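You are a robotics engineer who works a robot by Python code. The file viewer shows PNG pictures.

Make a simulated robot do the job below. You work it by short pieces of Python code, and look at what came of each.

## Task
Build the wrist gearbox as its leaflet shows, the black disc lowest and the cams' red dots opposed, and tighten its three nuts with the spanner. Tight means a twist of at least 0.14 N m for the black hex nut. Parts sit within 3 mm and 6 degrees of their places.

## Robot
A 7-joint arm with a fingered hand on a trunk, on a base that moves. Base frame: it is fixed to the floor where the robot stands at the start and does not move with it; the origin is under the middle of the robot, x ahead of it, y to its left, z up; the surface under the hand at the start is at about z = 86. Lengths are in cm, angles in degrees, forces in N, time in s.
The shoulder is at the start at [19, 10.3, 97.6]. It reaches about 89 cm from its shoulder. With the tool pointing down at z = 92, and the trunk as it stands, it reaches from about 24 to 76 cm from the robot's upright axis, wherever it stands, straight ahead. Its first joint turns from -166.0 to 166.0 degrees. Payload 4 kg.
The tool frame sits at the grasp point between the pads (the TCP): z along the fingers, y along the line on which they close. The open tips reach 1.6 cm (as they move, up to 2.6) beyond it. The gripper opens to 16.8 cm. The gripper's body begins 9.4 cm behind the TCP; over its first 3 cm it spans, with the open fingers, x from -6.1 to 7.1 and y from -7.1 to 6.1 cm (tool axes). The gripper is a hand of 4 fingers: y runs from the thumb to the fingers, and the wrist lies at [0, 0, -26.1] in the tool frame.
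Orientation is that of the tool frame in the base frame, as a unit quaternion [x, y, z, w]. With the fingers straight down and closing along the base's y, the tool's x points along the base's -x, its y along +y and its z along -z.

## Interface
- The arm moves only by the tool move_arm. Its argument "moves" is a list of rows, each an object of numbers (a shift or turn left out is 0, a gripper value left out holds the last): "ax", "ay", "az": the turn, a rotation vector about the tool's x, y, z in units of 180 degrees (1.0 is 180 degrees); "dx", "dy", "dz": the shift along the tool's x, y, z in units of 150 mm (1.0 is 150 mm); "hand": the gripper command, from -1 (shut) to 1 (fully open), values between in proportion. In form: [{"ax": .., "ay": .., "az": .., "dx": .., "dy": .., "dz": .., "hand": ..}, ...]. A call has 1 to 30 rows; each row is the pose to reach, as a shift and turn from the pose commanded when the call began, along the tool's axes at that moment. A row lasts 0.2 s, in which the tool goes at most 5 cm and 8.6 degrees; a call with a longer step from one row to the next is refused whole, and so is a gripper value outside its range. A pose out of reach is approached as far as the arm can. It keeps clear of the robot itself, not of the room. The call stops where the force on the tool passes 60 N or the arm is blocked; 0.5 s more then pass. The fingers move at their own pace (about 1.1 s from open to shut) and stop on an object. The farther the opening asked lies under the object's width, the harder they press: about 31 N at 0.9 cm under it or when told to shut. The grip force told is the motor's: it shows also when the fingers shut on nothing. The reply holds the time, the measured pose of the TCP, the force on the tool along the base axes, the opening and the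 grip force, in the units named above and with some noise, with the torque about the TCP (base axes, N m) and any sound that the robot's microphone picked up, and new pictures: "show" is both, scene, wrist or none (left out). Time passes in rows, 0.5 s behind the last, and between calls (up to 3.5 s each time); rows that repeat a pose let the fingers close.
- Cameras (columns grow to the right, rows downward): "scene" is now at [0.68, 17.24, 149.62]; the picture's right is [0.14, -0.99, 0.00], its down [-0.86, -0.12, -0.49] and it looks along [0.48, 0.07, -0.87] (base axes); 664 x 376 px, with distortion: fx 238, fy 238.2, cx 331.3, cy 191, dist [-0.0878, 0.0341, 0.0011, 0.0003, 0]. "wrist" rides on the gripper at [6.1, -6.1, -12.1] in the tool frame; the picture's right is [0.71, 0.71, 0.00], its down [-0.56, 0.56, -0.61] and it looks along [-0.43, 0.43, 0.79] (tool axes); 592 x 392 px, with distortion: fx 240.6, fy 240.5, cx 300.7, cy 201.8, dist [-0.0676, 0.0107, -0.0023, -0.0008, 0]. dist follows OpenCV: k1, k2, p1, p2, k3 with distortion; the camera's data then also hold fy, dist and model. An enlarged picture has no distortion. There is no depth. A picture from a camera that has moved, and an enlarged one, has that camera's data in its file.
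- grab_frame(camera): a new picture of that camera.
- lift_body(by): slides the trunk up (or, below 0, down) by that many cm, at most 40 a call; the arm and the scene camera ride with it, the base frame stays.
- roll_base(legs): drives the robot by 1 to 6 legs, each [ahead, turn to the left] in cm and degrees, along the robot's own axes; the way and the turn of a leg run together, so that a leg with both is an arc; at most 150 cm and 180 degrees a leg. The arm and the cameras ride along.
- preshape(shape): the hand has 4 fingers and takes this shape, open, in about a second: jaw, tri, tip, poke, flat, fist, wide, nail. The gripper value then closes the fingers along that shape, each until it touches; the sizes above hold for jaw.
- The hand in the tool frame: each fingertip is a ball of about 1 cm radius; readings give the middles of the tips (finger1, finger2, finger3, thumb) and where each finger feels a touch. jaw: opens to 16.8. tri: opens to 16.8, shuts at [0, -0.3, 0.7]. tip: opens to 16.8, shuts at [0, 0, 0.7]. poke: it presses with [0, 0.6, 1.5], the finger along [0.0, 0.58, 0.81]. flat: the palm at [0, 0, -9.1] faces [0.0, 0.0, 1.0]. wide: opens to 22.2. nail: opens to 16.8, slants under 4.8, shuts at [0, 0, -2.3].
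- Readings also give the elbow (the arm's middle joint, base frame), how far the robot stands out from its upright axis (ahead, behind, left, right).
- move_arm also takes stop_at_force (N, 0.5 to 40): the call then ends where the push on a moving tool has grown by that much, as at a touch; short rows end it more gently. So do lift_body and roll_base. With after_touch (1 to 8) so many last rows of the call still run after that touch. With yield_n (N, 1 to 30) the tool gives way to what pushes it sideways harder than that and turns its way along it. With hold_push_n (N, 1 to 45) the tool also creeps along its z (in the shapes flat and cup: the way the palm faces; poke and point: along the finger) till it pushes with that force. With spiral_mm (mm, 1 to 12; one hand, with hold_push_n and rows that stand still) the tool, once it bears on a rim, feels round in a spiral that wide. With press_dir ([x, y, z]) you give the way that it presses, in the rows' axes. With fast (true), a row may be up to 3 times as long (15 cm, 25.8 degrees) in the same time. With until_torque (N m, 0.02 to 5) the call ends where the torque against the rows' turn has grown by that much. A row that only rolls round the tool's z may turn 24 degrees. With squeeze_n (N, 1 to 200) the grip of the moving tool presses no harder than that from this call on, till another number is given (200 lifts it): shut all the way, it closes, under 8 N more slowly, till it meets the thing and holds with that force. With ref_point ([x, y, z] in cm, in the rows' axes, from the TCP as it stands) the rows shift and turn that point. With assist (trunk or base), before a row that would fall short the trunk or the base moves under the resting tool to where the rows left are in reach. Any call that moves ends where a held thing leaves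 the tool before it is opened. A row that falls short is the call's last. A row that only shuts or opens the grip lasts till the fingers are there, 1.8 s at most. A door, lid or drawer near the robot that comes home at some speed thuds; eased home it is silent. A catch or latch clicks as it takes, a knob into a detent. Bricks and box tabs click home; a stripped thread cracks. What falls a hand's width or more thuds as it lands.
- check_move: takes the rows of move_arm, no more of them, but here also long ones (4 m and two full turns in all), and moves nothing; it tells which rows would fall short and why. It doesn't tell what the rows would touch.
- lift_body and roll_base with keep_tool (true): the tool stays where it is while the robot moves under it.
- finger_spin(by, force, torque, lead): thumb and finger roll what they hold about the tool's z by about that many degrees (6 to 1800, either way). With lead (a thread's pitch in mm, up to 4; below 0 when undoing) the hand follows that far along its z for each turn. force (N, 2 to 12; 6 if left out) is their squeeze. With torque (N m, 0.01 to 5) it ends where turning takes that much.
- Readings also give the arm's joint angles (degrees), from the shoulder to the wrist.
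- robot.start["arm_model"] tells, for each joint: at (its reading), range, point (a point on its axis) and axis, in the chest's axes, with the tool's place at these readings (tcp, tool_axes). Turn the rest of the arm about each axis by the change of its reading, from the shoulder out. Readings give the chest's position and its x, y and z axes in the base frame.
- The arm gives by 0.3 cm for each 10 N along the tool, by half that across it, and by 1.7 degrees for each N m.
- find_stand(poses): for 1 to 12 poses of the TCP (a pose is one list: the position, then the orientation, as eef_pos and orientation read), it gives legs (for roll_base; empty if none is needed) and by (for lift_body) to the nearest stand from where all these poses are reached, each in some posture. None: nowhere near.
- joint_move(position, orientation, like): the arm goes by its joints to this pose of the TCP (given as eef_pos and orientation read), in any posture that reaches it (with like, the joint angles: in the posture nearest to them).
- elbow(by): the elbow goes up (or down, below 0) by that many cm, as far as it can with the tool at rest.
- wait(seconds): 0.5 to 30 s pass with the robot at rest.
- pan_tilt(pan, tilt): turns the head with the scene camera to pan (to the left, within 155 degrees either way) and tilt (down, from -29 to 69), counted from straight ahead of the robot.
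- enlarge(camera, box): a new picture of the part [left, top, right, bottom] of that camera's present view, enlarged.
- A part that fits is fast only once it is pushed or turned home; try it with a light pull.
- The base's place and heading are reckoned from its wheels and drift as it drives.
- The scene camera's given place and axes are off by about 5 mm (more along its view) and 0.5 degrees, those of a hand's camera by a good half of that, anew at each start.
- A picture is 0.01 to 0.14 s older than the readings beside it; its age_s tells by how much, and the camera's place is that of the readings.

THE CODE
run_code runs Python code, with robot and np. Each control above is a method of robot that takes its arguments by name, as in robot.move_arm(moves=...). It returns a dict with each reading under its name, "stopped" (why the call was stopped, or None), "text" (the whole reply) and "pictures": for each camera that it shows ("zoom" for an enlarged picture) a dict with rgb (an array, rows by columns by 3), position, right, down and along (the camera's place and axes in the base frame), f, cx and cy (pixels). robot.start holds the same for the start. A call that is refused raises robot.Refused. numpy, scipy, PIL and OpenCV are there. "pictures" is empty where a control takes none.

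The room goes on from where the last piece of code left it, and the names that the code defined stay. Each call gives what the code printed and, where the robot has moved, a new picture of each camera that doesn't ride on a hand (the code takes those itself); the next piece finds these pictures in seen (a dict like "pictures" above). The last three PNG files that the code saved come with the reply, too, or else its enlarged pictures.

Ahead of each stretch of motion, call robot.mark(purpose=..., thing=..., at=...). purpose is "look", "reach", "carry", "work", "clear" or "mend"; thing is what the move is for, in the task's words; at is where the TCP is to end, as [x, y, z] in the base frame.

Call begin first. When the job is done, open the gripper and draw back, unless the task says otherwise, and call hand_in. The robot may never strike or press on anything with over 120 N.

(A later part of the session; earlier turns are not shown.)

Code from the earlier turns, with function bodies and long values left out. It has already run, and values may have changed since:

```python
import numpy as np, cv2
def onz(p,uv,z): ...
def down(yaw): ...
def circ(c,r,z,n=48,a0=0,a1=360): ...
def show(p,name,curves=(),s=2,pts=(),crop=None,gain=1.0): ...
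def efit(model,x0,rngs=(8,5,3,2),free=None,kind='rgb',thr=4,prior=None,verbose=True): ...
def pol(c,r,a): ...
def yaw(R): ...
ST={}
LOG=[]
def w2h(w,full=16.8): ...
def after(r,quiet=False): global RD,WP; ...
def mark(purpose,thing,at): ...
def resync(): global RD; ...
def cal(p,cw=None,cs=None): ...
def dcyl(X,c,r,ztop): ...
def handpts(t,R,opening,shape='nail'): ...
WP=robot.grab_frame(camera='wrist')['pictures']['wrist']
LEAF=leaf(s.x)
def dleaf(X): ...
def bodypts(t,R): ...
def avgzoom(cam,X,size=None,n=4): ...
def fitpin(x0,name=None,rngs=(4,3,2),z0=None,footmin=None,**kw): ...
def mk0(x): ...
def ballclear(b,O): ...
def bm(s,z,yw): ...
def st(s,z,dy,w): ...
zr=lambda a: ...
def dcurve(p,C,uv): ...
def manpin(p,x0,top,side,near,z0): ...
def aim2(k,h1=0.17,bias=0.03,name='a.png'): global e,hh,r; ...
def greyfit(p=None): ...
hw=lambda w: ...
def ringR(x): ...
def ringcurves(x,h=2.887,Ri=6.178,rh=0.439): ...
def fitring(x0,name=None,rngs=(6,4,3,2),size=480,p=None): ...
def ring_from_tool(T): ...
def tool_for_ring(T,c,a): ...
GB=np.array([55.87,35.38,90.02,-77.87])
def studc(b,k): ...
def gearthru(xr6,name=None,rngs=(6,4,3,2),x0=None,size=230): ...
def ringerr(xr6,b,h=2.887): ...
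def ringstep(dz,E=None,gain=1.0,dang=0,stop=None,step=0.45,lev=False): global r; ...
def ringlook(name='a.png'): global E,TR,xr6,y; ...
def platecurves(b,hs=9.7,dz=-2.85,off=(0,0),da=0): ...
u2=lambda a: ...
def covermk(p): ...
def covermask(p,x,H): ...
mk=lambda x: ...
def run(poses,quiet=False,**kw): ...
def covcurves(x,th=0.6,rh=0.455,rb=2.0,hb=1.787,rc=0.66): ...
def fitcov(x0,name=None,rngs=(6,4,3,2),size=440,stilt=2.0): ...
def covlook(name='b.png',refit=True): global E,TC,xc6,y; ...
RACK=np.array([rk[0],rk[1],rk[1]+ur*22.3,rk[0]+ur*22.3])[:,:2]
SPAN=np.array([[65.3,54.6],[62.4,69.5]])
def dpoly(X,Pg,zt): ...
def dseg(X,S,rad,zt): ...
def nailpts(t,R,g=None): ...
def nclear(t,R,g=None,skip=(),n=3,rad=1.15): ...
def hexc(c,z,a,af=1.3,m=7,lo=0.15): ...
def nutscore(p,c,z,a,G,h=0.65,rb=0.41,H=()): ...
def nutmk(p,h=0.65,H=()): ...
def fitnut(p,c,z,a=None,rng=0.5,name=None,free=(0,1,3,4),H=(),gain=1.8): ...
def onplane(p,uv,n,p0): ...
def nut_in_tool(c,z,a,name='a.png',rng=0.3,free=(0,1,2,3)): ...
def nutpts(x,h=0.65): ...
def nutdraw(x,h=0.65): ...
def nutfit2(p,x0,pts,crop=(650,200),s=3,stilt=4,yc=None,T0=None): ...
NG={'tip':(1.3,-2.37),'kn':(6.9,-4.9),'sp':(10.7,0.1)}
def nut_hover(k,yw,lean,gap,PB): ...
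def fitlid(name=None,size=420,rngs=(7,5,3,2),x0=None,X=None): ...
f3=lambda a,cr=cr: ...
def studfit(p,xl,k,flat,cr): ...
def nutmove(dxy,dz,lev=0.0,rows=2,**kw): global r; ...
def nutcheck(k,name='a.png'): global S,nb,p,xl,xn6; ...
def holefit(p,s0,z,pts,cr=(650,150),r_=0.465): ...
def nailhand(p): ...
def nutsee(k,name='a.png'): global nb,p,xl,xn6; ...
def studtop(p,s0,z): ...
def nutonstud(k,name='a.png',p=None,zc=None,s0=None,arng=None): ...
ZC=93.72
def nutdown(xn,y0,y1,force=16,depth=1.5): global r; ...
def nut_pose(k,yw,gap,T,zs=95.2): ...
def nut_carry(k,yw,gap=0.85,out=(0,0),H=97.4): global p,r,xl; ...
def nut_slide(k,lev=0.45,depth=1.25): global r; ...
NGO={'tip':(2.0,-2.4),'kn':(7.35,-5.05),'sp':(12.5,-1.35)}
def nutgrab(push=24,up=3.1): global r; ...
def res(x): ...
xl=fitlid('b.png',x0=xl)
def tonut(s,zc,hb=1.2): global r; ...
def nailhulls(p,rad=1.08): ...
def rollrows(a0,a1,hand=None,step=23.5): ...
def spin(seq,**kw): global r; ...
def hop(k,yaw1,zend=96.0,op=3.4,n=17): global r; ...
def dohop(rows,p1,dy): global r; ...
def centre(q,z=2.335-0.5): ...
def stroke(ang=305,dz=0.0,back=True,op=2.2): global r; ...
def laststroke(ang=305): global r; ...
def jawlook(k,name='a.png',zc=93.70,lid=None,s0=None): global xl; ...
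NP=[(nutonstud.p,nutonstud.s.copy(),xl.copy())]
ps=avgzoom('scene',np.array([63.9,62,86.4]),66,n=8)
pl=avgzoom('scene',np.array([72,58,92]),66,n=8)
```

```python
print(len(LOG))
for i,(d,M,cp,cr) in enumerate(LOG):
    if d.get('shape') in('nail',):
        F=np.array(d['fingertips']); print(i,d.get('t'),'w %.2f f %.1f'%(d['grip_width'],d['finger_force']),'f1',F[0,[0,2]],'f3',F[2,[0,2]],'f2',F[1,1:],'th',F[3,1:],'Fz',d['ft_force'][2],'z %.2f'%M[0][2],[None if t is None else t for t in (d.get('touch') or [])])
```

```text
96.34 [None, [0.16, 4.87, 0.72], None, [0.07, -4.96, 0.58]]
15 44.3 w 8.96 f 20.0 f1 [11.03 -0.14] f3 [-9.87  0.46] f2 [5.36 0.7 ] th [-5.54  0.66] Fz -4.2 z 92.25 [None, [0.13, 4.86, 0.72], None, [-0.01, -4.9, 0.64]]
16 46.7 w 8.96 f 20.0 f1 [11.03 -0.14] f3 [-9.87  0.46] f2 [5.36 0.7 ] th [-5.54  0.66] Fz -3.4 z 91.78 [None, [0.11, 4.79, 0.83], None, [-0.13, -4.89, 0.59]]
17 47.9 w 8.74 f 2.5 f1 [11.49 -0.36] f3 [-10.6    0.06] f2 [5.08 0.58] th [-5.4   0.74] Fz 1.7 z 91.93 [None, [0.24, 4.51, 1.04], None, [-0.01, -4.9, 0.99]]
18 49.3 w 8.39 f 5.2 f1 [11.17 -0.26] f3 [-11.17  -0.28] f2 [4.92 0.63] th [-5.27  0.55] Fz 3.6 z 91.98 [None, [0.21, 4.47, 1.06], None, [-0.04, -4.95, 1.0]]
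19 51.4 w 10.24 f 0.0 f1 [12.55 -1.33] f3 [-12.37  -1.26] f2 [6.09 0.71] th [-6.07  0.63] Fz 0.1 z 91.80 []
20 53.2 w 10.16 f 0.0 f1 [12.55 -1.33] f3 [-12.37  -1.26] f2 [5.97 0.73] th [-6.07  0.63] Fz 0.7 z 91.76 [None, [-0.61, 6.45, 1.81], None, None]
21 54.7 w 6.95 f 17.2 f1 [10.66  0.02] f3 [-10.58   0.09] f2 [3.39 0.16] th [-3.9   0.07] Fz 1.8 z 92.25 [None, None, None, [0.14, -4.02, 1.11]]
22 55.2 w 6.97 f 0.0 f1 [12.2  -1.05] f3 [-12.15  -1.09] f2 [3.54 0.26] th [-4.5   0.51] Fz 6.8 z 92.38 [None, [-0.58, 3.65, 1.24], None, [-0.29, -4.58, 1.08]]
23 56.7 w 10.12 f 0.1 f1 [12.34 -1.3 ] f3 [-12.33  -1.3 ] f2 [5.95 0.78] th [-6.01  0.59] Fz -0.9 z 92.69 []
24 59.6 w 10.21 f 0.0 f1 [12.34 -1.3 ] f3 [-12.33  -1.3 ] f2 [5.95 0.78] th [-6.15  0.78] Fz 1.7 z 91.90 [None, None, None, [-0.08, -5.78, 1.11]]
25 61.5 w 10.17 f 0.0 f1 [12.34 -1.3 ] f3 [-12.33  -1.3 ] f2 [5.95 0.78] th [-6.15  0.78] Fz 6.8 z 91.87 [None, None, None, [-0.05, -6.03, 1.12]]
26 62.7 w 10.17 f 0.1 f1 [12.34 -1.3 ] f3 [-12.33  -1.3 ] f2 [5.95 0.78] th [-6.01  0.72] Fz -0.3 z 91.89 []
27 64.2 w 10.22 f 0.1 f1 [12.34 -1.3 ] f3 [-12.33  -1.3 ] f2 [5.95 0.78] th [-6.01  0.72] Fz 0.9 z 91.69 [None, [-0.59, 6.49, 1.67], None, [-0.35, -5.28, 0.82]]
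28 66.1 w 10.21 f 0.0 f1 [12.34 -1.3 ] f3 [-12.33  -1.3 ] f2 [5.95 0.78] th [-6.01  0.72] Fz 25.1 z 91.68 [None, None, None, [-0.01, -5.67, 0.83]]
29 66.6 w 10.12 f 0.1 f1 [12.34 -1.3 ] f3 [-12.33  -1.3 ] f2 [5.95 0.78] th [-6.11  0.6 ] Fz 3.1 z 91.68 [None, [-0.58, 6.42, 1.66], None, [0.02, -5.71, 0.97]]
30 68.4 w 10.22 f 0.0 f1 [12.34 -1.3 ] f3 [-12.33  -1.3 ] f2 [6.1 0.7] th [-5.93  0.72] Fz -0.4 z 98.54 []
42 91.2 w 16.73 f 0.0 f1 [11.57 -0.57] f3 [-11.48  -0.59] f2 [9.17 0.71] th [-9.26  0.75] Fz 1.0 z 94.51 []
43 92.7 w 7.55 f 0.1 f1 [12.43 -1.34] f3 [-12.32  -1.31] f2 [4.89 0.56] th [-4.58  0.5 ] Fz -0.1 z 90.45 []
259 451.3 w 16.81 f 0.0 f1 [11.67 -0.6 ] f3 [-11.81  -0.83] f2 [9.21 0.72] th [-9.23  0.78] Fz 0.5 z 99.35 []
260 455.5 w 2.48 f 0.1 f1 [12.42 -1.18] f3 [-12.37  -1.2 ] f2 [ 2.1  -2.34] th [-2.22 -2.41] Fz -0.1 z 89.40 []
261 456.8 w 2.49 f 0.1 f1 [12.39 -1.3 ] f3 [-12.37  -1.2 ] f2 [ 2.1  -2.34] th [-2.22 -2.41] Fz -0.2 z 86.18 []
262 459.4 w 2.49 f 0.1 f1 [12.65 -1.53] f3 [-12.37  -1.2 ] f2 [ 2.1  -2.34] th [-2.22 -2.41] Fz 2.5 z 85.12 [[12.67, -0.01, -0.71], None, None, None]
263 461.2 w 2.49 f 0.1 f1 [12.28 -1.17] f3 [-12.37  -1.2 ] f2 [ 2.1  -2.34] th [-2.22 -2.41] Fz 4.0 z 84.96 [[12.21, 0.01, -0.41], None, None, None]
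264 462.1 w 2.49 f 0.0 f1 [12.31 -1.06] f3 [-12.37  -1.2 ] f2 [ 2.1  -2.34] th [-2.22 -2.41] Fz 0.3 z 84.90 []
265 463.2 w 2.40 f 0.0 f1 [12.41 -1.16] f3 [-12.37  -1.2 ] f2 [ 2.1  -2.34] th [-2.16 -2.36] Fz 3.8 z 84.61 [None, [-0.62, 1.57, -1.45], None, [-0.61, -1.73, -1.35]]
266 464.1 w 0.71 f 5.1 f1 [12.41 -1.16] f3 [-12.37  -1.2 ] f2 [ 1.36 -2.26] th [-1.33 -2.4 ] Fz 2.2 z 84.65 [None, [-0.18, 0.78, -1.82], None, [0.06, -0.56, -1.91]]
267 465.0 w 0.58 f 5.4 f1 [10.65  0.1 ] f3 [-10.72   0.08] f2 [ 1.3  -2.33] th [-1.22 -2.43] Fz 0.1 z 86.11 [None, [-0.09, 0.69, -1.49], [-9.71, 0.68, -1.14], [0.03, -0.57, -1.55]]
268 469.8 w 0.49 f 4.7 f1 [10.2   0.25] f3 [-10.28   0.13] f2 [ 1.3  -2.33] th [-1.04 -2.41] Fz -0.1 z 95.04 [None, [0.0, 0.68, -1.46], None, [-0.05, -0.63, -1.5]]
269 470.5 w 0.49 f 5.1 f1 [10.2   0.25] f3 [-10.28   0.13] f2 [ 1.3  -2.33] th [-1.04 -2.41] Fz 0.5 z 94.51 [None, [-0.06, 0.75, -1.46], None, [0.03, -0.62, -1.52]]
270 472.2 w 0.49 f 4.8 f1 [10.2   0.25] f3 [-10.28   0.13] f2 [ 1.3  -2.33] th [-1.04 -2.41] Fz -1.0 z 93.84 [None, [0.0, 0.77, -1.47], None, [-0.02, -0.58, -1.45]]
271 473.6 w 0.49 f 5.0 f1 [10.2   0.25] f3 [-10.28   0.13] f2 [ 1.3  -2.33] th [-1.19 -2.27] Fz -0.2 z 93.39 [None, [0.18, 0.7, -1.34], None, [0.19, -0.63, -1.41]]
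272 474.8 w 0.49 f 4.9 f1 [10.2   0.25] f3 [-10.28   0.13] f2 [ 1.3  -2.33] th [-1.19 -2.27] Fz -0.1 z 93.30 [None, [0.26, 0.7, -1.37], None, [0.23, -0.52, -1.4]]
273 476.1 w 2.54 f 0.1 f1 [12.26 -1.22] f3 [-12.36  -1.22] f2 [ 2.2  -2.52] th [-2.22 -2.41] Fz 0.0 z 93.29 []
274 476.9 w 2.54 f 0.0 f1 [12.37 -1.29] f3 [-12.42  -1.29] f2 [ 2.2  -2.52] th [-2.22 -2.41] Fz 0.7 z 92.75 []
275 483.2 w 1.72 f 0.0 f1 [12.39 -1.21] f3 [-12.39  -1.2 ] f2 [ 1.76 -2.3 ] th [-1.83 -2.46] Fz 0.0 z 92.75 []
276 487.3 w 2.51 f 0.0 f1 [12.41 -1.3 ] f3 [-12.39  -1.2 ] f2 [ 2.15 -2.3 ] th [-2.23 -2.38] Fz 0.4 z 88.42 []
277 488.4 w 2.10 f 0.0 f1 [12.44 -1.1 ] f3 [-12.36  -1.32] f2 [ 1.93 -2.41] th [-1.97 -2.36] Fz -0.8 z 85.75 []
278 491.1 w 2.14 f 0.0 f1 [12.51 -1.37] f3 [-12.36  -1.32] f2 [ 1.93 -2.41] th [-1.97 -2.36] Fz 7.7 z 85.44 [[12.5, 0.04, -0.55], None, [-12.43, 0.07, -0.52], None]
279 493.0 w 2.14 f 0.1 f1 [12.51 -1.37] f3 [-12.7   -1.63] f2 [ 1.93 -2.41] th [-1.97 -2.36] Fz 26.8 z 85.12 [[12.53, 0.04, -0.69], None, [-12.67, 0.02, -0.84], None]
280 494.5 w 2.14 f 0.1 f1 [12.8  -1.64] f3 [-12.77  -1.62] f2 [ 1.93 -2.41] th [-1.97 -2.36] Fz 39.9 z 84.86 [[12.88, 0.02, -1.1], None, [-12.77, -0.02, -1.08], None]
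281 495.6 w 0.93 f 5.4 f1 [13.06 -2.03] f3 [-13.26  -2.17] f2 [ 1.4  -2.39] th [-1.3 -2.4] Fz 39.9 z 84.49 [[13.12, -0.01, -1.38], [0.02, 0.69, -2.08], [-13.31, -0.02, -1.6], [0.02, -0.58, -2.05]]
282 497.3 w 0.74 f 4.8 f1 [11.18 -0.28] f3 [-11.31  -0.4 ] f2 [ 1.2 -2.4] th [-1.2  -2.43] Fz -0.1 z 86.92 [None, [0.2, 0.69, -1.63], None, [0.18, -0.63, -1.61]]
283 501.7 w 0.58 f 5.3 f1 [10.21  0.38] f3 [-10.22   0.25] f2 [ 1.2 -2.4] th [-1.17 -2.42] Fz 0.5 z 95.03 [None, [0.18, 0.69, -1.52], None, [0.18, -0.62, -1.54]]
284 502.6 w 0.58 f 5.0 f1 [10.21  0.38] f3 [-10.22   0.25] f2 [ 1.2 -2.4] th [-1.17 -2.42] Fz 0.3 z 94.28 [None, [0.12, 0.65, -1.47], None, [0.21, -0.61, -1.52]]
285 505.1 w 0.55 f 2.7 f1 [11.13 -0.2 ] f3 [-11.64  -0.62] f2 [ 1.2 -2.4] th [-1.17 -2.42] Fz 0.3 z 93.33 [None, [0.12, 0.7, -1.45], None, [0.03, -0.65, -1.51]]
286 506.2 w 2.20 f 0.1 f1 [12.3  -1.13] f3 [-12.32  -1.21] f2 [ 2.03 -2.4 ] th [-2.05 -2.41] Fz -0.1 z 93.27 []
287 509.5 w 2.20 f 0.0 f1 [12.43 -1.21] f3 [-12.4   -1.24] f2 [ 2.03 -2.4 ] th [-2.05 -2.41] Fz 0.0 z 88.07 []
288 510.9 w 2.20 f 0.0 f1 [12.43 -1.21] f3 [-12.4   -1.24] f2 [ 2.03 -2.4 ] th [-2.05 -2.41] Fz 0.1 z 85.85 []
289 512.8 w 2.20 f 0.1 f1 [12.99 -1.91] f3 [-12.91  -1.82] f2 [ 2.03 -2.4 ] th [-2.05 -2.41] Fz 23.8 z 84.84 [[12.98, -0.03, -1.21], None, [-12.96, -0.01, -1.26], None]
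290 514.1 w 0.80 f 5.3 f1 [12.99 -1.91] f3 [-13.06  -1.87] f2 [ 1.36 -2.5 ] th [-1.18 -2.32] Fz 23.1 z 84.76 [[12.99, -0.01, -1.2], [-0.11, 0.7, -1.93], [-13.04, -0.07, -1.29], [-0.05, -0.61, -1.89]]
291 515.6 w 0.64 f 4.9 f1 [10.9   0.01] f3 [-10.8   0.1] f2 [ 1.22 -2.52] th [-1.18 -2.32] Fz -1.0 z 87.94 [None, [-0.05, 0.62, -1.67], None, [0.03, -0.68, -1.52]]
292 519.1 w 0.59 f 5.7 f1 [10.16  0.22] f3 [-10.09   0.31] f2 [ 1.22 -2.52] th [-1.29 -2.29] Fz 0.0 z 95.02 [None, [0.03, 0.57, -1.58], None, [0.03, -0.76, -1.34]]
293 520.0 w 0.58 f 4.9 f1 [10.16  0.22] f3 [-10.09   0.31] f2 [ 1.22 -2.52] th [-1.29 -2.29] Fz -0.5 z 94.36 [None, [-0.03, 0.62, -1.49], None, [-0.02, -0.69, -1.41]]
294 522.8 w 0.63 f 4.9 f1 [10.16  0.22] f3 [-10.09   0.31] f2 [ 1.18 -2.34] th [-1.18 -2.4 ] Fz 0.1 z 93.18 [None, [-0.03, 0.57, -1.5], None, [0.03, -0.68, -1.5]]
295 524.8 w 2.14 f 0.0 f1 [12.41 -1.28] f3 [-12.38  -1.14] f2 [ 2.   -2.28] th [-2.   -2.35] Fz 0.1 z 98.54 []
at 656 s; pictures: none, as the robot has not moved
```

```python
k=0
for i,(d,M,cp,cr) in enumerate(LOG):
    if d.get('shape') in('tip','tri') and (i%3==0):
        F=np.array(d['fingertips']); print(i,d['shape'],'w %.2f f %.1f'%(d['grip_width'],d['finger_force']),'f1',F[0,[0,2]],'f3',F[2,[0,2]],'f2',F[1,1:],'th',F[3,1:])
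```

```text
45 tip w 4.54 f 0.1 f1 [12.43 -1.34] f3 [-12.41  -1.21] f2 [3.33 0.62] th [-3.04  0.66]
48 tip w 2.81 f 3.7 f1 [10.65  0.03] f3 [-10.79   0.05] f2 [2.35 0.6 ] th [-2.12  0.59]
51 tip w 2.81 f 3.8 f1 [10.65  0.03] f3 [-10.79   0.05] f2 [2.17 0.61] th [-2.12  0.59]
54 tip w 1.84 f 4.1 f1 [11.98 -0.86] f3 [-11.96  -0.87] f2 [1.37 0.36] th [-1.68  0.48]
57 tip w 10.13 f 0.1 f1 [12.44 -1.32] f3 [-12.42  -1.21] f2 [6.03 0.67] th [-6.05  0.71]
60 tip w 10.25 f 0.0 f1 [12.44 -1.32] f3 [-12.42  -1.21] f2 [6.07 0.69] th [-6.05  0.71]
63 tip w 10.20 f 0.0 f1 [12.44 -1.32] f3 [-12.42  -1.21] f2 [6.09 0.63] th [-6.05  0.71]
66 tip w 10.26 f 0.0 f1 [12.44 -1.32] f3 [-12.42  -1.21] f2 [6.06 0.65] th [-6.05  0.71]
81 tip w 16.73 f 0.0 f1 [11.99 -0.86] f3 [-11.94  -0.88] f2 [9.25 0.75] th [-9.42  0.69]
84 tip w 3.61 f 0.1 f1 [12.4 -1.3] f3 [-12.39  -1.31] f2 [2.77 0.75] th [-2.77  0.55]
87 tip w 1.27 f 0.1 f1 [12.3 -1.2] f3 [-12.35  -1.2 ] f2 [1.58 0.75] th [-1.65  0.72]
90 tip w 3.99 f 0.1 f1 [12.32 -1.31] f3 [-12.41  -1.33] f2 [3.08 0.74] th [-3.04  0.72]
93 tip w 2.56 f 3.6 f1 [10.95 -0.28] f3 [-11.58  -0.43] f2 [2.31 0.71] th [-2.16  0.67]
96 tip w 3.40 f 0.1 f1 [11.97 -0.92] f3 [-12.33  -1.2 ] f2 [2.63 0.75] th [-2.66  0.77]
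99 tip w 16.58 f 0.2 f1 [12.44 -1.35] f3 [-12.43  -1.32] f2 [9.38 0.57] th [-9.31  0.55]
102 tip w 16.73 f 0.0 f1 [12.44 -1.35] f3 [-12.43  -1.32] f2 [9.38 0.57] th [-9.48  0.55]
105 tip w 16.74 f 0.0 f1 [12.44 -1.35] f3 [-12.43  -1.32] f2 [9.38 0.57] th [-9.47  0.61]
108 tip w 16.73 f 0.1 f1 [12.44 -1.35] f3 [-12.43  -1.32] f2 [9.38 0.57] th [-9.38  0.61]
111 tip w 10.25 f 0.0 f1 [12.56 -1.28] f3 [-12.43  -1.32] f2 [6.07 0.67] th [-6.07  0.66]
114 tip w 10.52 f 0.1 f1 [12.29 -1.19] f3 [-12.31  -1.25] f2 [6.27 0.55] th [-6.25  0.67]
117 tip w 8.85 f 0.5 f1 [12.12 -0.99] f3 [-12.07  -1.01] f2 [5.48 0.66] th [-5.25  0.6 ]
120 tip w 12.01 f 0.0 f1 [12.37 -1.29] f3 [-12.31  -1.32] f2 [6.93 0.64] th [-7.06  0.58]
123 tip w 12.01 f 0.1 f1 [12.37 -1.29] f3 [-12.39  -1.25] f2 [6.83 0.7 ] th [-6.92  0.71]
126 tip w 11.98 f 0.0 f1 [12.37 -1.29] f3 [-12.39  -1.25] f2 [6.83 0.7 ] th [-7.09  0.59]
129 tip w 2.41 f 0.1 f1 [12.13 -0.99] f3 [-12.15  -1.14] f2 [1.73 0.43] th [-1.89  0.59]
132 tip w 0.85 f 3.8 f1 [10.62  0.08] f3 [-10.73   0.01] f2 [1.52 0.68] th [-1.33  0.79]
135 tip w 11.99 f 0.0 f1 [12.35 -1.16] f3 [-12.44  -1.3 ] f2 [6.94 0.82] th [-6.87  0.65]
138 tip w 11.99 f 0.1 f1 [12.35 -1.16] f3 [-12.44  -1.3 ] f2 [6.95 0.62] th [-6.87  0.65]
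141 tip w 12.01 f 0.2 f1 [12.35 -1.16] f3 [-12.44  -1.3 ] f2 [7.   0.64] th [-7.04  0.62]
144 tip w 12.19 f 0.1 f1 [12.35 -1.16] f3 [-12.44  -1.3 ] f2 [7.   0.64] th [-7.07  0.73]
147 tip w 0.90 f 3.5 f1 [12.13 -1.07] f3 [-11.95  -0.85] f2 [1.27 0.76] th [-1.54  0.72]
150 tip w 0.78 f 3.6 f1 [10.68  0.08] f3 [-10.76   0.02] f2 [1.23 0.72] th [-1.54  0.72]
153 tip w 2.80 f 0.1 f1 [12.37 -1.27] f3 [-12.38  -1.33] f2 [2.24 0.71] th [-2.35  0.72]
156 tip w 0.64 f 3.9 f1 [10.74 -0.04] f3 [-10.67  -0.13] f2 [1.37 0.75] th [-1.33  0.69]
159 tip w 2.53 f 0.0 f1 [12.35 -1.3 ] f3 [-12.47  -1.23] f2 [2.19 0.72] th [-2.11  0.67]
162 tip w 0.80 f 4.3 f1 [10.6  -0.03] f3 [-10.7   -0.04] f2 [1.33 0.72] th [-1.35  0.69]
165 tip w 0.80 f 3.4 f1 [10.6  -0.03] f3 [-10.7   -0.04] f2 [1.33 0.72] th [-1.35  0.69]
168 tip w 2.42 f 0.0 f1 [12.4  -1.28] f3 [-12.38  -1.17] f2 [2.1  0.73] th [-2.22  0.68]
171 tip w 0.63 f 3.9 f1 [10.55 -0.05] f3 [-10.66   0.03] f2 [1.33 0.63] th [-1.25  0.7 ]
174 tip w 2.37 f 0.0 f1 [12.4  -1.27] f3 [-12.42  -1.31] f2 [2.13 0.71] th [-2.15  0.7 ]
177 tip w 0.45 f 4.3 f1 [11.4  -0.36] f3 [-11.46  -0.42] f2 [1.36 0.72] th [-1.21  0.78]
180 tip w 0.38 f 4.1 f1 [11.4  -0.36] f3 [-11.46  -0.42] f2 [0.83 0.39] th [-0.73  0.66]
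183 tip w 2.45 f 0.1 f1 [12.44 -1.35] f3 [-12.42  -1.32] f2 [2.15 0.56] th [-2.2   0.78]
186 tip w 0.76 f 4.3 f1 [10.7  -0.01] f3 [-10.75  -0.06] f2 [1.47 0.69] th [-1.13  0.75]
189 tip w 1.91 f 0.1 f1 [12.38 -1.13] f3 [-12.36  -1.26] f2 [1.89 0.69] th [-1.84  0.57]
192 tip w 0.95 f 4.3 f1 [11.84 -0.77] f3 [-11.66  -0.64] f2 [1.37 0.74] th [-1.3   0.64]
195 tip w 0.95 f 4.7 f1 [10.87 -0.06] f3 [-10.73   0.02] f2 [1.32 0.56] th [-1.3   0.64]
198 tip w 2.24 f 0.1 f1 [12.38 -1.3 ] f3 [-12.42  -1.3 ] f2 [2.17 0.7 ] th [-2.2   0.66]
201 tip w 0.43 f 3.8 f1 [10.64 -0.07] f3 [-10.73  -0.08] f2 [1.41 0.71] th [-1.23  0.74]
204 tip w 2.45 f 0.0 f1 [12.43 -1.3 ] f3 [-12.39  -1.3 ] f2 [2.03 0.66] th [-2.09  0.55]
207 tip w 0.86 f 3.8 f1 [10.67  0.07] f3 [-10.7    0.01] f2 [1.4  0.71] th [-1.35  0.62]
210 tip w 1.76 f 0.1 f1 [11.7  -0.65] f3 [-11.42  -0.46] f2 [1.78 0.52] th [-1.89  0.77]
213 tip w 0.99 f 3.0 f1 [11.81 -0.8 ] f3 [-11.94  -0.79] f2 [0.97 0.52] th [-1.21  0.46]
216 tip w 2.29 f 0.0 f1 [12.43 -1.39] f3 [-12.36  -1.3 ] f2 [2.13 0.73] th [-2.1   0.63]
219 tip w 0.49 f 4.2 f1 [10.81 -0.18] f3 [-10.83  -0.09] f2 [1.45 0.7 ] th [-1.29  0.68]
222 tip w 2.46 f 0.1 f1 [12.37 -1.18] f3 [-12.39  -1.24] f2 [2.07 0.55] th [-2.11  0.72]
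225 tip w 0.73 f 4.0 f1 [11.36 -0.44] f3 [-10.74  -0.02] f2 [1.49 0.71] th [-1.18  0.72]
228 tip w 1.84 f 0.0 f1 [12.33 -1.21] f3 [-12.31  -1.2 ] f2 [1.88 0.78] th [-1.91  0.67]
231 tip w 2.43 f 0.0 f1 [12.4  -1.21] f3 [-12.46  -1.15] f2 [2.06 0.56] th [-2.13  0.58]
234 tip w 1.02 f 4.1 f1 [10.82 -0.02] f3 [-10.82  -0.16] f2 [1.51 0.7 ] th [-1.23  0.55]
237 tip w 1.99 f 0.1 f1 [12.37 -1.28] f3 [-12.38  -1.31] f2 [1.84 0.59] th [-2.1   0.75]
at 656 s; pictures: none, as the robot has not moved
```

```python
ps=avgzoom('scene',np.array([63.9,62,86.4]),66,n=10)
pr=avgzoom('scene',np.array([65.2,55.4,86.4]),30,n=12); show(pr,'a.png',s=2,gain=1.3)
po=avgzoom('scene',np.array([62.6,68.5,86.4]),30,n=12); show(po,'b.png',s=2,gain=1.3)
print(pr['f'],po['f'],ps['position'])
for nm,uv,z in [('ringtop',(1132,451),86.95),('jaw tipA',(210,296),86.6),('jaw tipB',(214,358),86.6),('throat',(309,321),86.6),('hA',(700,351),86.7),('hB',(690,408),86.7)]:
    print(nm,onz(ps,u2(*uv) if u2.__code__.co_argcount==2 else u2(uv),z))
print(LEAF)
for yw in(-79,101): print(yw,nclear(np.array([63.85,62,84.65]),down(yw),NGO,skip=('span',),n=4))
```

```text
3511.1 3511.1 [  8.545  49.875 149.268]
ringtop [[65.644 54.564 86.95 ]]
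jaw tipA [[63.084 70.591 86.6  ]]
jaw tipB [[61.778 69.983 86.6  ]]
throat [[63.219 68.767 86.6  ]]
hA [[65.135 62.187 86.7  ]]
hB [[63.836 61.916 86.7  ]]
[[ 62.597  92.964  86.4  ]
 [ 73.346  52.126  86.4  ]
 [ 88.371  56.08  112.214]
 [ 77.622  96.919 112.214]]
-79 [(-0.02, 'leaf', 'f2'), (2.91, 'plate', 's-'), (4.02, 'leaf', 'body'), (4.45, 'bolt1', 's-')]
101 [(-0.02, 'leaf', 'th'), (2.91, 'plate', 's+'), (3.9, 'leaf', 'body'), (4.45, 'bolt1', 's+')]
at 656 s; pictures: a.png, b.png
```

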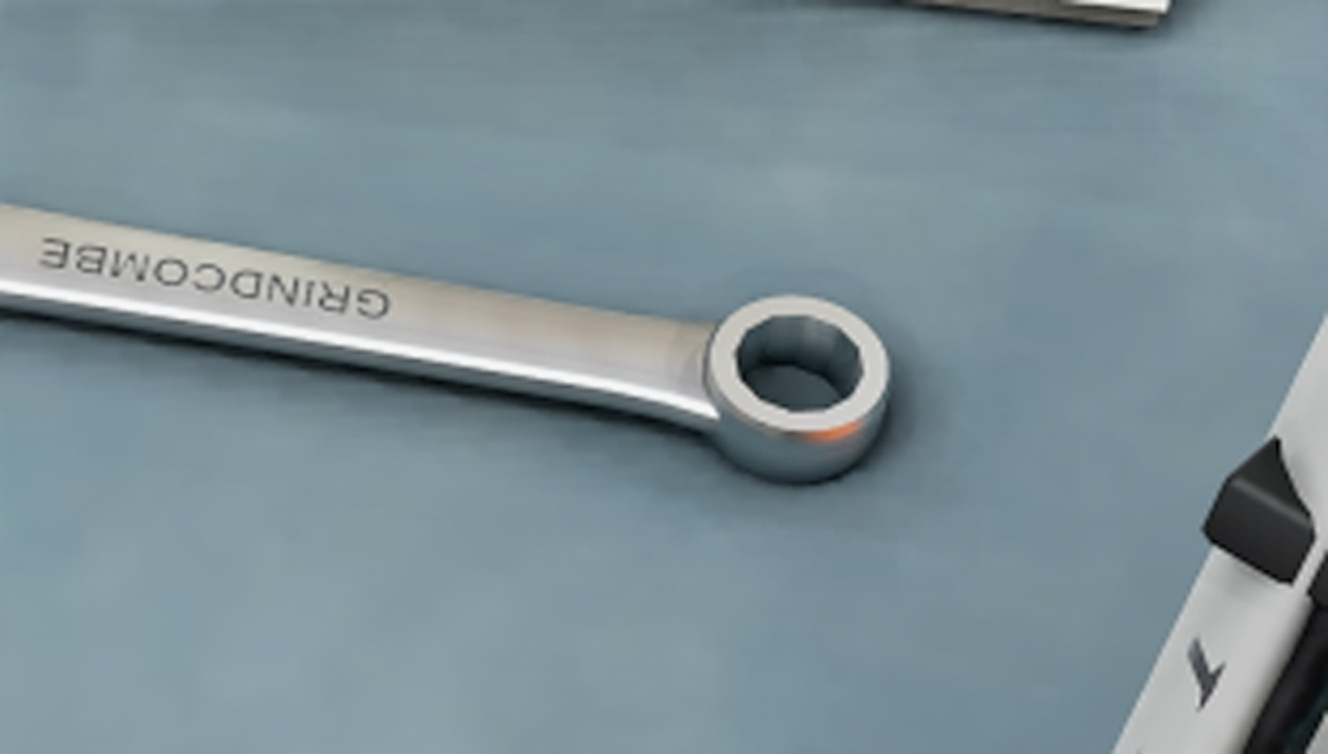

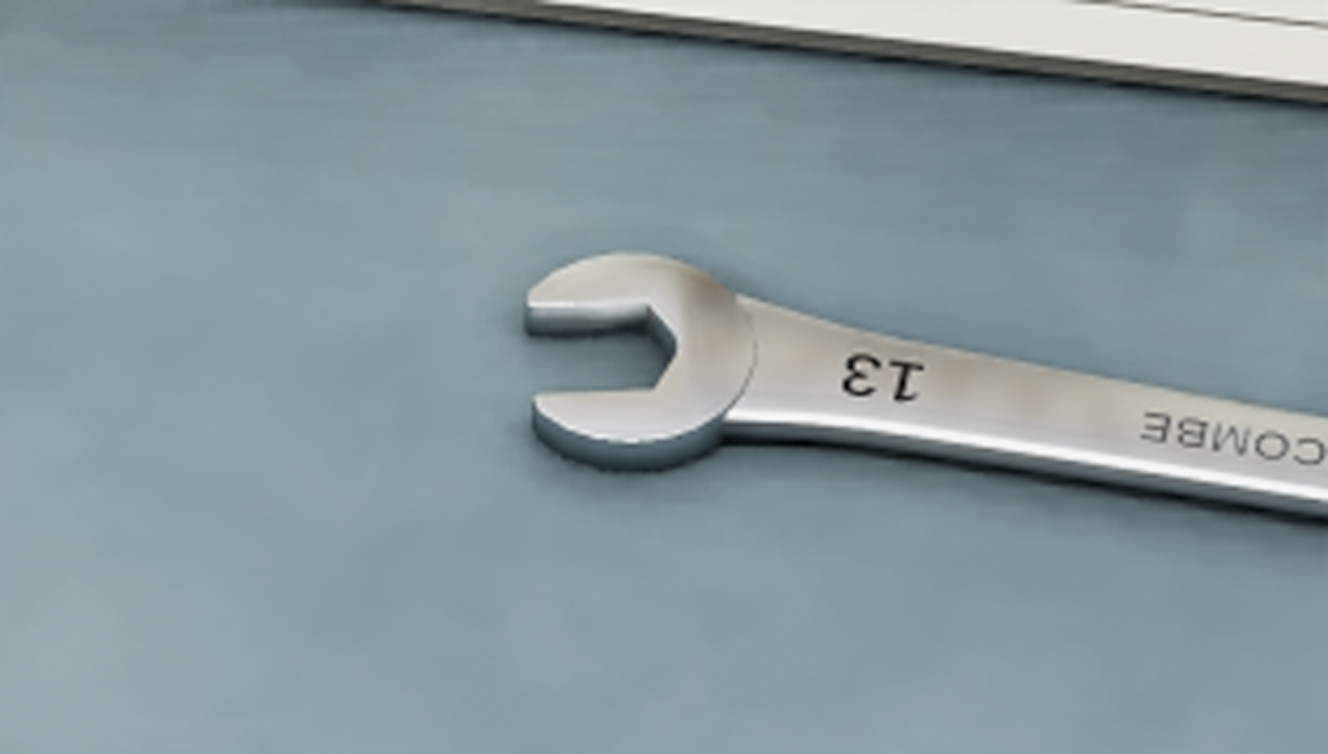

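```python
SP0=dict(ring=np.array([65.64,54.56]),h=101.3)
sm=lambda u:(lambda u:u*u*(3-2*u))(np.clip(u,0,1))
p0=ST['CP'].copy(); y0=yaw(ST['CR']); dy=(56.3-y0)%360; p1=np.r_[SP0['ring']-[0.15,0],90.3]; n=18
w=np.ones(n); w[0]=w[-1]=0.5; w[-2]=0.8; f=np.cumsum(w)/w.sum(); rows=[]; worst=[]
for u in f:
    xy=p0[:2]+(p1[:2]-p0[:2])*sm((u-0.08)/0.8); z=p0[2]+(98.2-p0[2])*sm(u/0.2)+(p1[2]-98.2)*sm((u-0.48)/0.52)
    d=ST['CR'].inv().apply(np.r_[xy,z]-p0)/15; op=3.4+0.8*sm((u-0.2)/0.5)
    rows.append(dict(dx=float(d[0]),dy=float(d[1]),dz=float(d[2]),az=float(-dy*u/180),hand=w2h(op)))
    t=np.r_[xy,z]; R=down(y0+dy*u); X=handpts(t,R,op,'jaw'); Bp,rb=bodypts(t,R)
    worst.append((round(float(u),2),round(float(dcyl(X,GB[:2],8.3,ZC).min()-1.15),2),round(float(dcyl(X,studc(GB,0),0.4,95.2).min()-1.15),2),round(float(dleaf(X).min()-1.15),1),round(float((dleaf(Bp)-rb).min()),1)))
print(worst); print(robot.check_move(moves=rows)['text'])
```

```text
[(0.03, 0.68, 1.24, 16.6, 19.4), (0.09, 1.52, 1.53, 16.6, 19.2), (0.15, 2.48, 2.09, 17.2, 17.7), (0.21, 2.86, 1.91, 17.5, 16.6), (0.27, 2.86, 1.48, 16.3, 16.5), (0.33, 2.86, 2.02, 14.3, 17.4), (0.39, 2.86, 2.87, 13.3, 16.5), (0.45, 2.93, 3.7, 12.7, 15.4), (0.51, 3.73, 5.16, 11.4, 14.3), (0.57, 4.92, 6.97, 9.6, 13.2), (0.62, 5.34, 9.24, 8.5, 12.0), (0.68, 5.62, 9.65, 7.7, 10.8), (0.74, 5.93, 9.27, 6.6, 9.7), (0.8, 6.63, 9.62, 5.2, 8.7), (0.86, 7.95, 10.66, 4.2, 7.9), (0.92, 6.92, 12.14, 3.9, 7.4), (0.97, 6.01, 11.54, 4.1, 7.2), (1.0, 5.72, 10.83, 4.3, 7.2)]
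every row is in reach
fingertips at the last pose, as now bent (base frame): [[64.2, 52.5, 89.7], [63.5, 56.1, 89.7], [67.1, 56.8, 89.7], [67.9, 53.2, 89.7]]
at 656 s; pictures: scene
```

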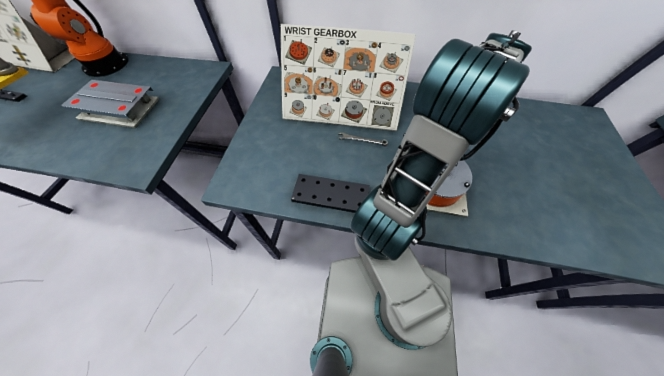

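```python
prk=avgzoom('scene',np.array([40,63.6,87.65]),100,n=6)
def polyl(P,z,m=25): return np.vstack([np.c_[np.linspace(P[i],P[(i+1)%len(P)],m),np.full(m,z)] for i in range(len(P))])
show(prk,'b.png',[polyl(np.array(RACK)[:,:2],87.65)],gain=1.8)
mark('reach','spanner',p1)
r=robot.move_arm(moves=rows,fast=True); ST['CP']=p1.copy(); ST['CR']=zr(dy)*ST['CR']; ST['hand']=rows[-1]['hand']; after(r)
if r['stopped']: resync()
pw=avgzoom('wrist',np.r_[SP0['ring'],86.9],98,n=6); show(pw,'a.png',[circ(SP0['ring'],1.1,86.98,40)],gain=1.3)
show(cal(WP),'c.png',s=2)
```

```text
t 659.8 stop: None | tcp [65.616 54.574 90.443] yaw 56.44 tilt [0.126 0.043] err [0.126 0.014 0.143] trunk [-54.1, 4.9]
    {'ft_force': [0.7, 0.0, -0.2], 'ft_torque': [0.0, 0.02, 0.01], 'grip_width': 4.07, 'finger_force': 0.0, 'joint angles': [-17.8, 14.9, 15.1, 110.2, -0.1, 54.5, -128.5], "joints allow a turn about the tool's z of": [310.0, -50.0], 'stops so far': '3, the hardest at 103 N'}
at 660 s; pictures: scene, b.png, a.png, c.png
```

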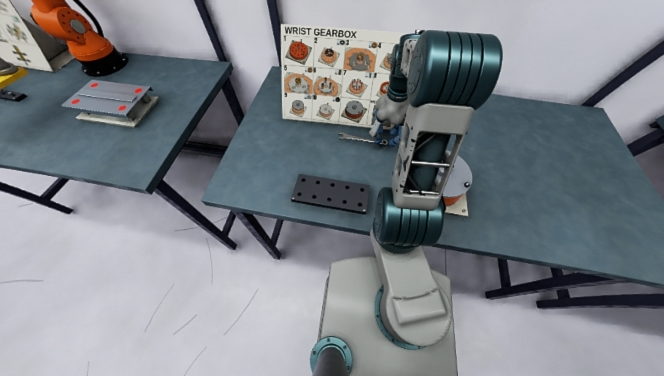

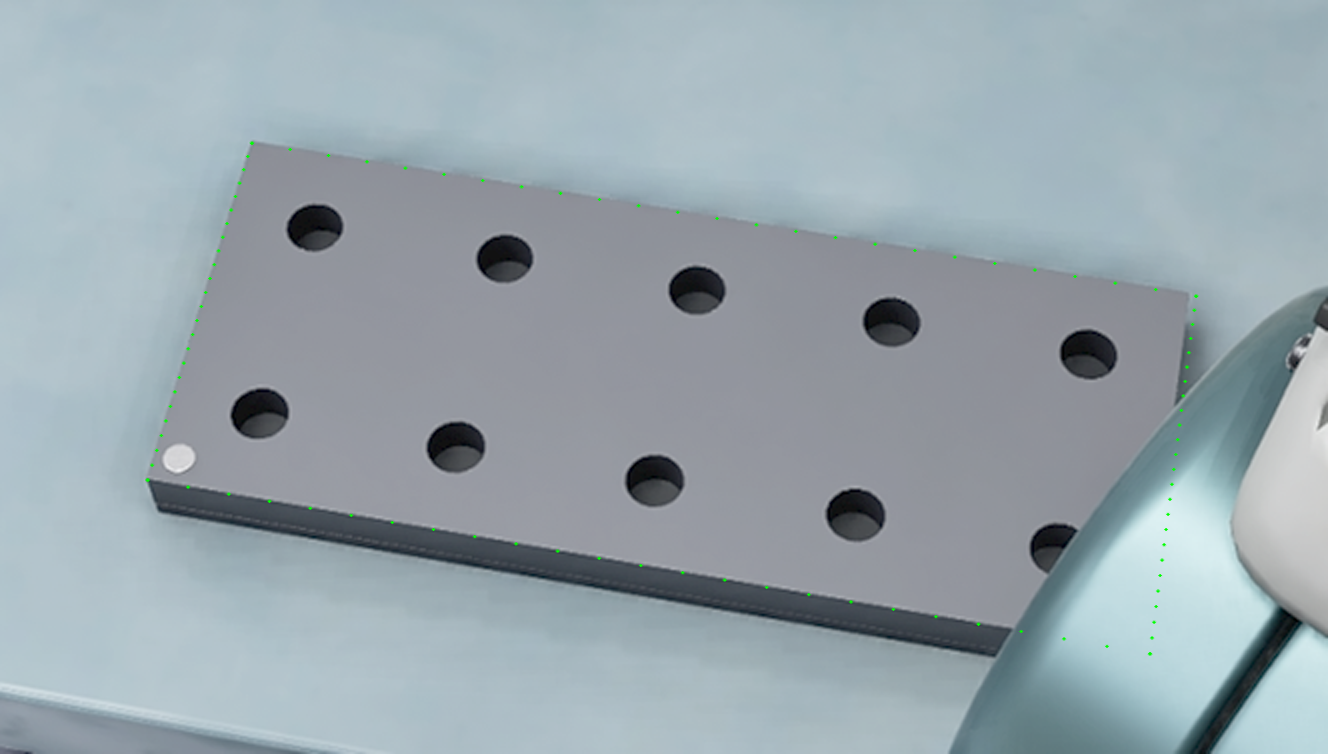

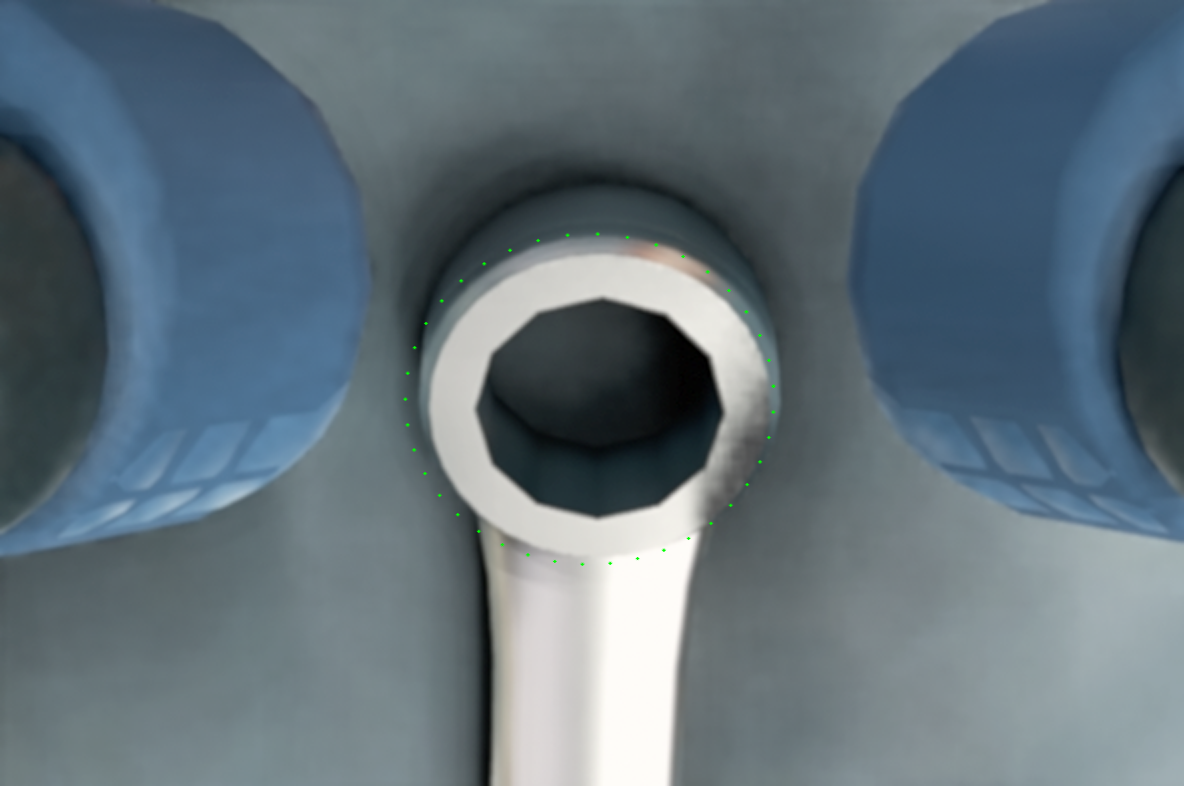

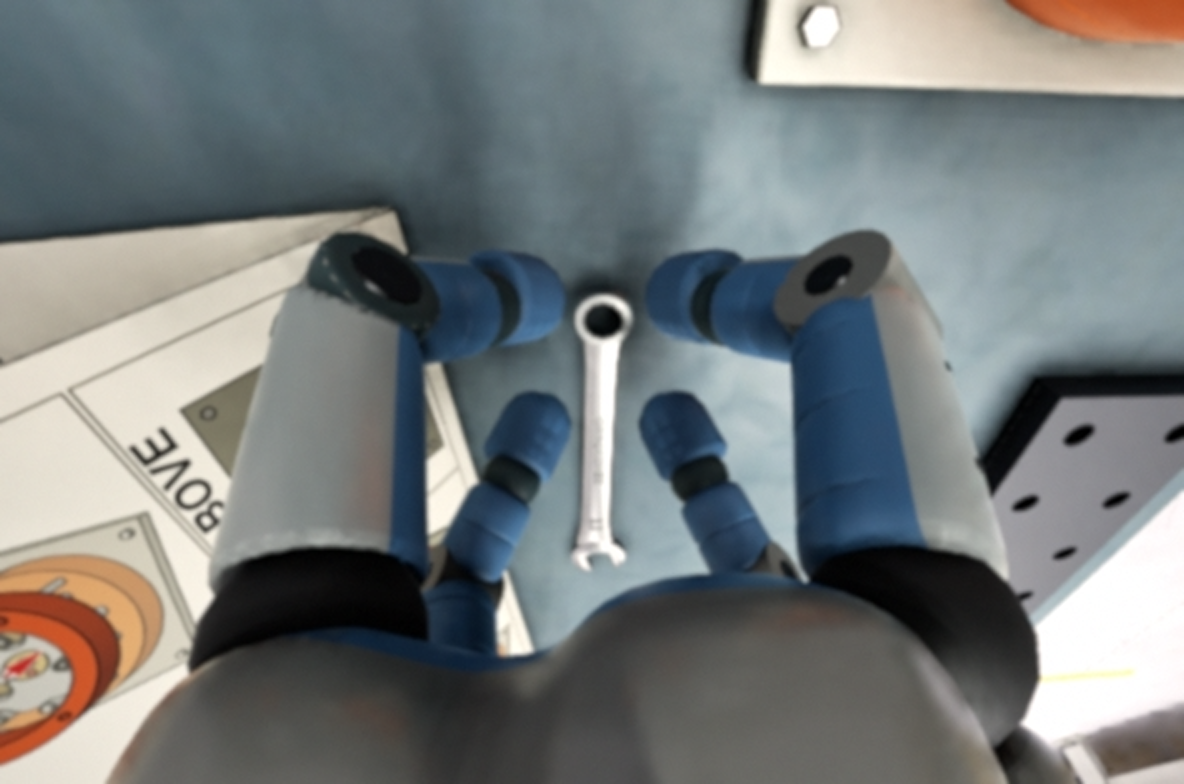

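```python
def ngon(c,r,z,a,n=12,m=5):
    V=[np.r_[pol(c,r,a+360/n*k),z] for k in range(n+1)]
    return [V[k]+(V[k+1]-V[k])*np.linspace(0.2,0.8,m)[:,None] for k in range(n)]
mk=lambda x:[(pw,C,False) for C in ngon(x[:2],x[3],x[2],x[4])]
x=efit(mk,[65.58,54.55,86.98,0.745,101.3],rngs=(6,4,2),free=[0,1,3,4]); print('wrist',x); xr=x
show(pw,'a.png',[q[1] for q in mk(x)]+[circ(x[:2],1.08,86.9,50),circ(x[:2],1.08,86.1,50)],gain=1.3)
mk2=lambda x:[(pr,C,False) for C in ngon(x[:2],x[3],x[2],x[4])]
x2=efit(mk2,[65.64,54.56,86.98,0.76,101.3],rngs=(4,3,2),free=[0,1,3]); print('scene',x2)
pj=avgzoom('wrist',np.r_[62.7,69.3,86.5],60,n=8); show(pj,'b.png',gain=1.0)
pl=avgzoom('scene',np.array([74,64,94]),110,n=6); show(pl,'c.png')
t,R=ST['M']; print('ring in tool',R.inv().apply(np.r_[x[:2],86.98]-t))
```

```text
fit n 60 med|r| 0.09 inl 1.00
wrist [ 65.572  54.585  86.98    0.751 100.504]
fit n 60 med|r| 0.13 inl 1.00
scene [ 65.652  54.589  86.98    0.76  101.3  ]
ring in tool [0.022 0.047 3.462]
at 660 s; pictures: a.png, b.png, c.png
```

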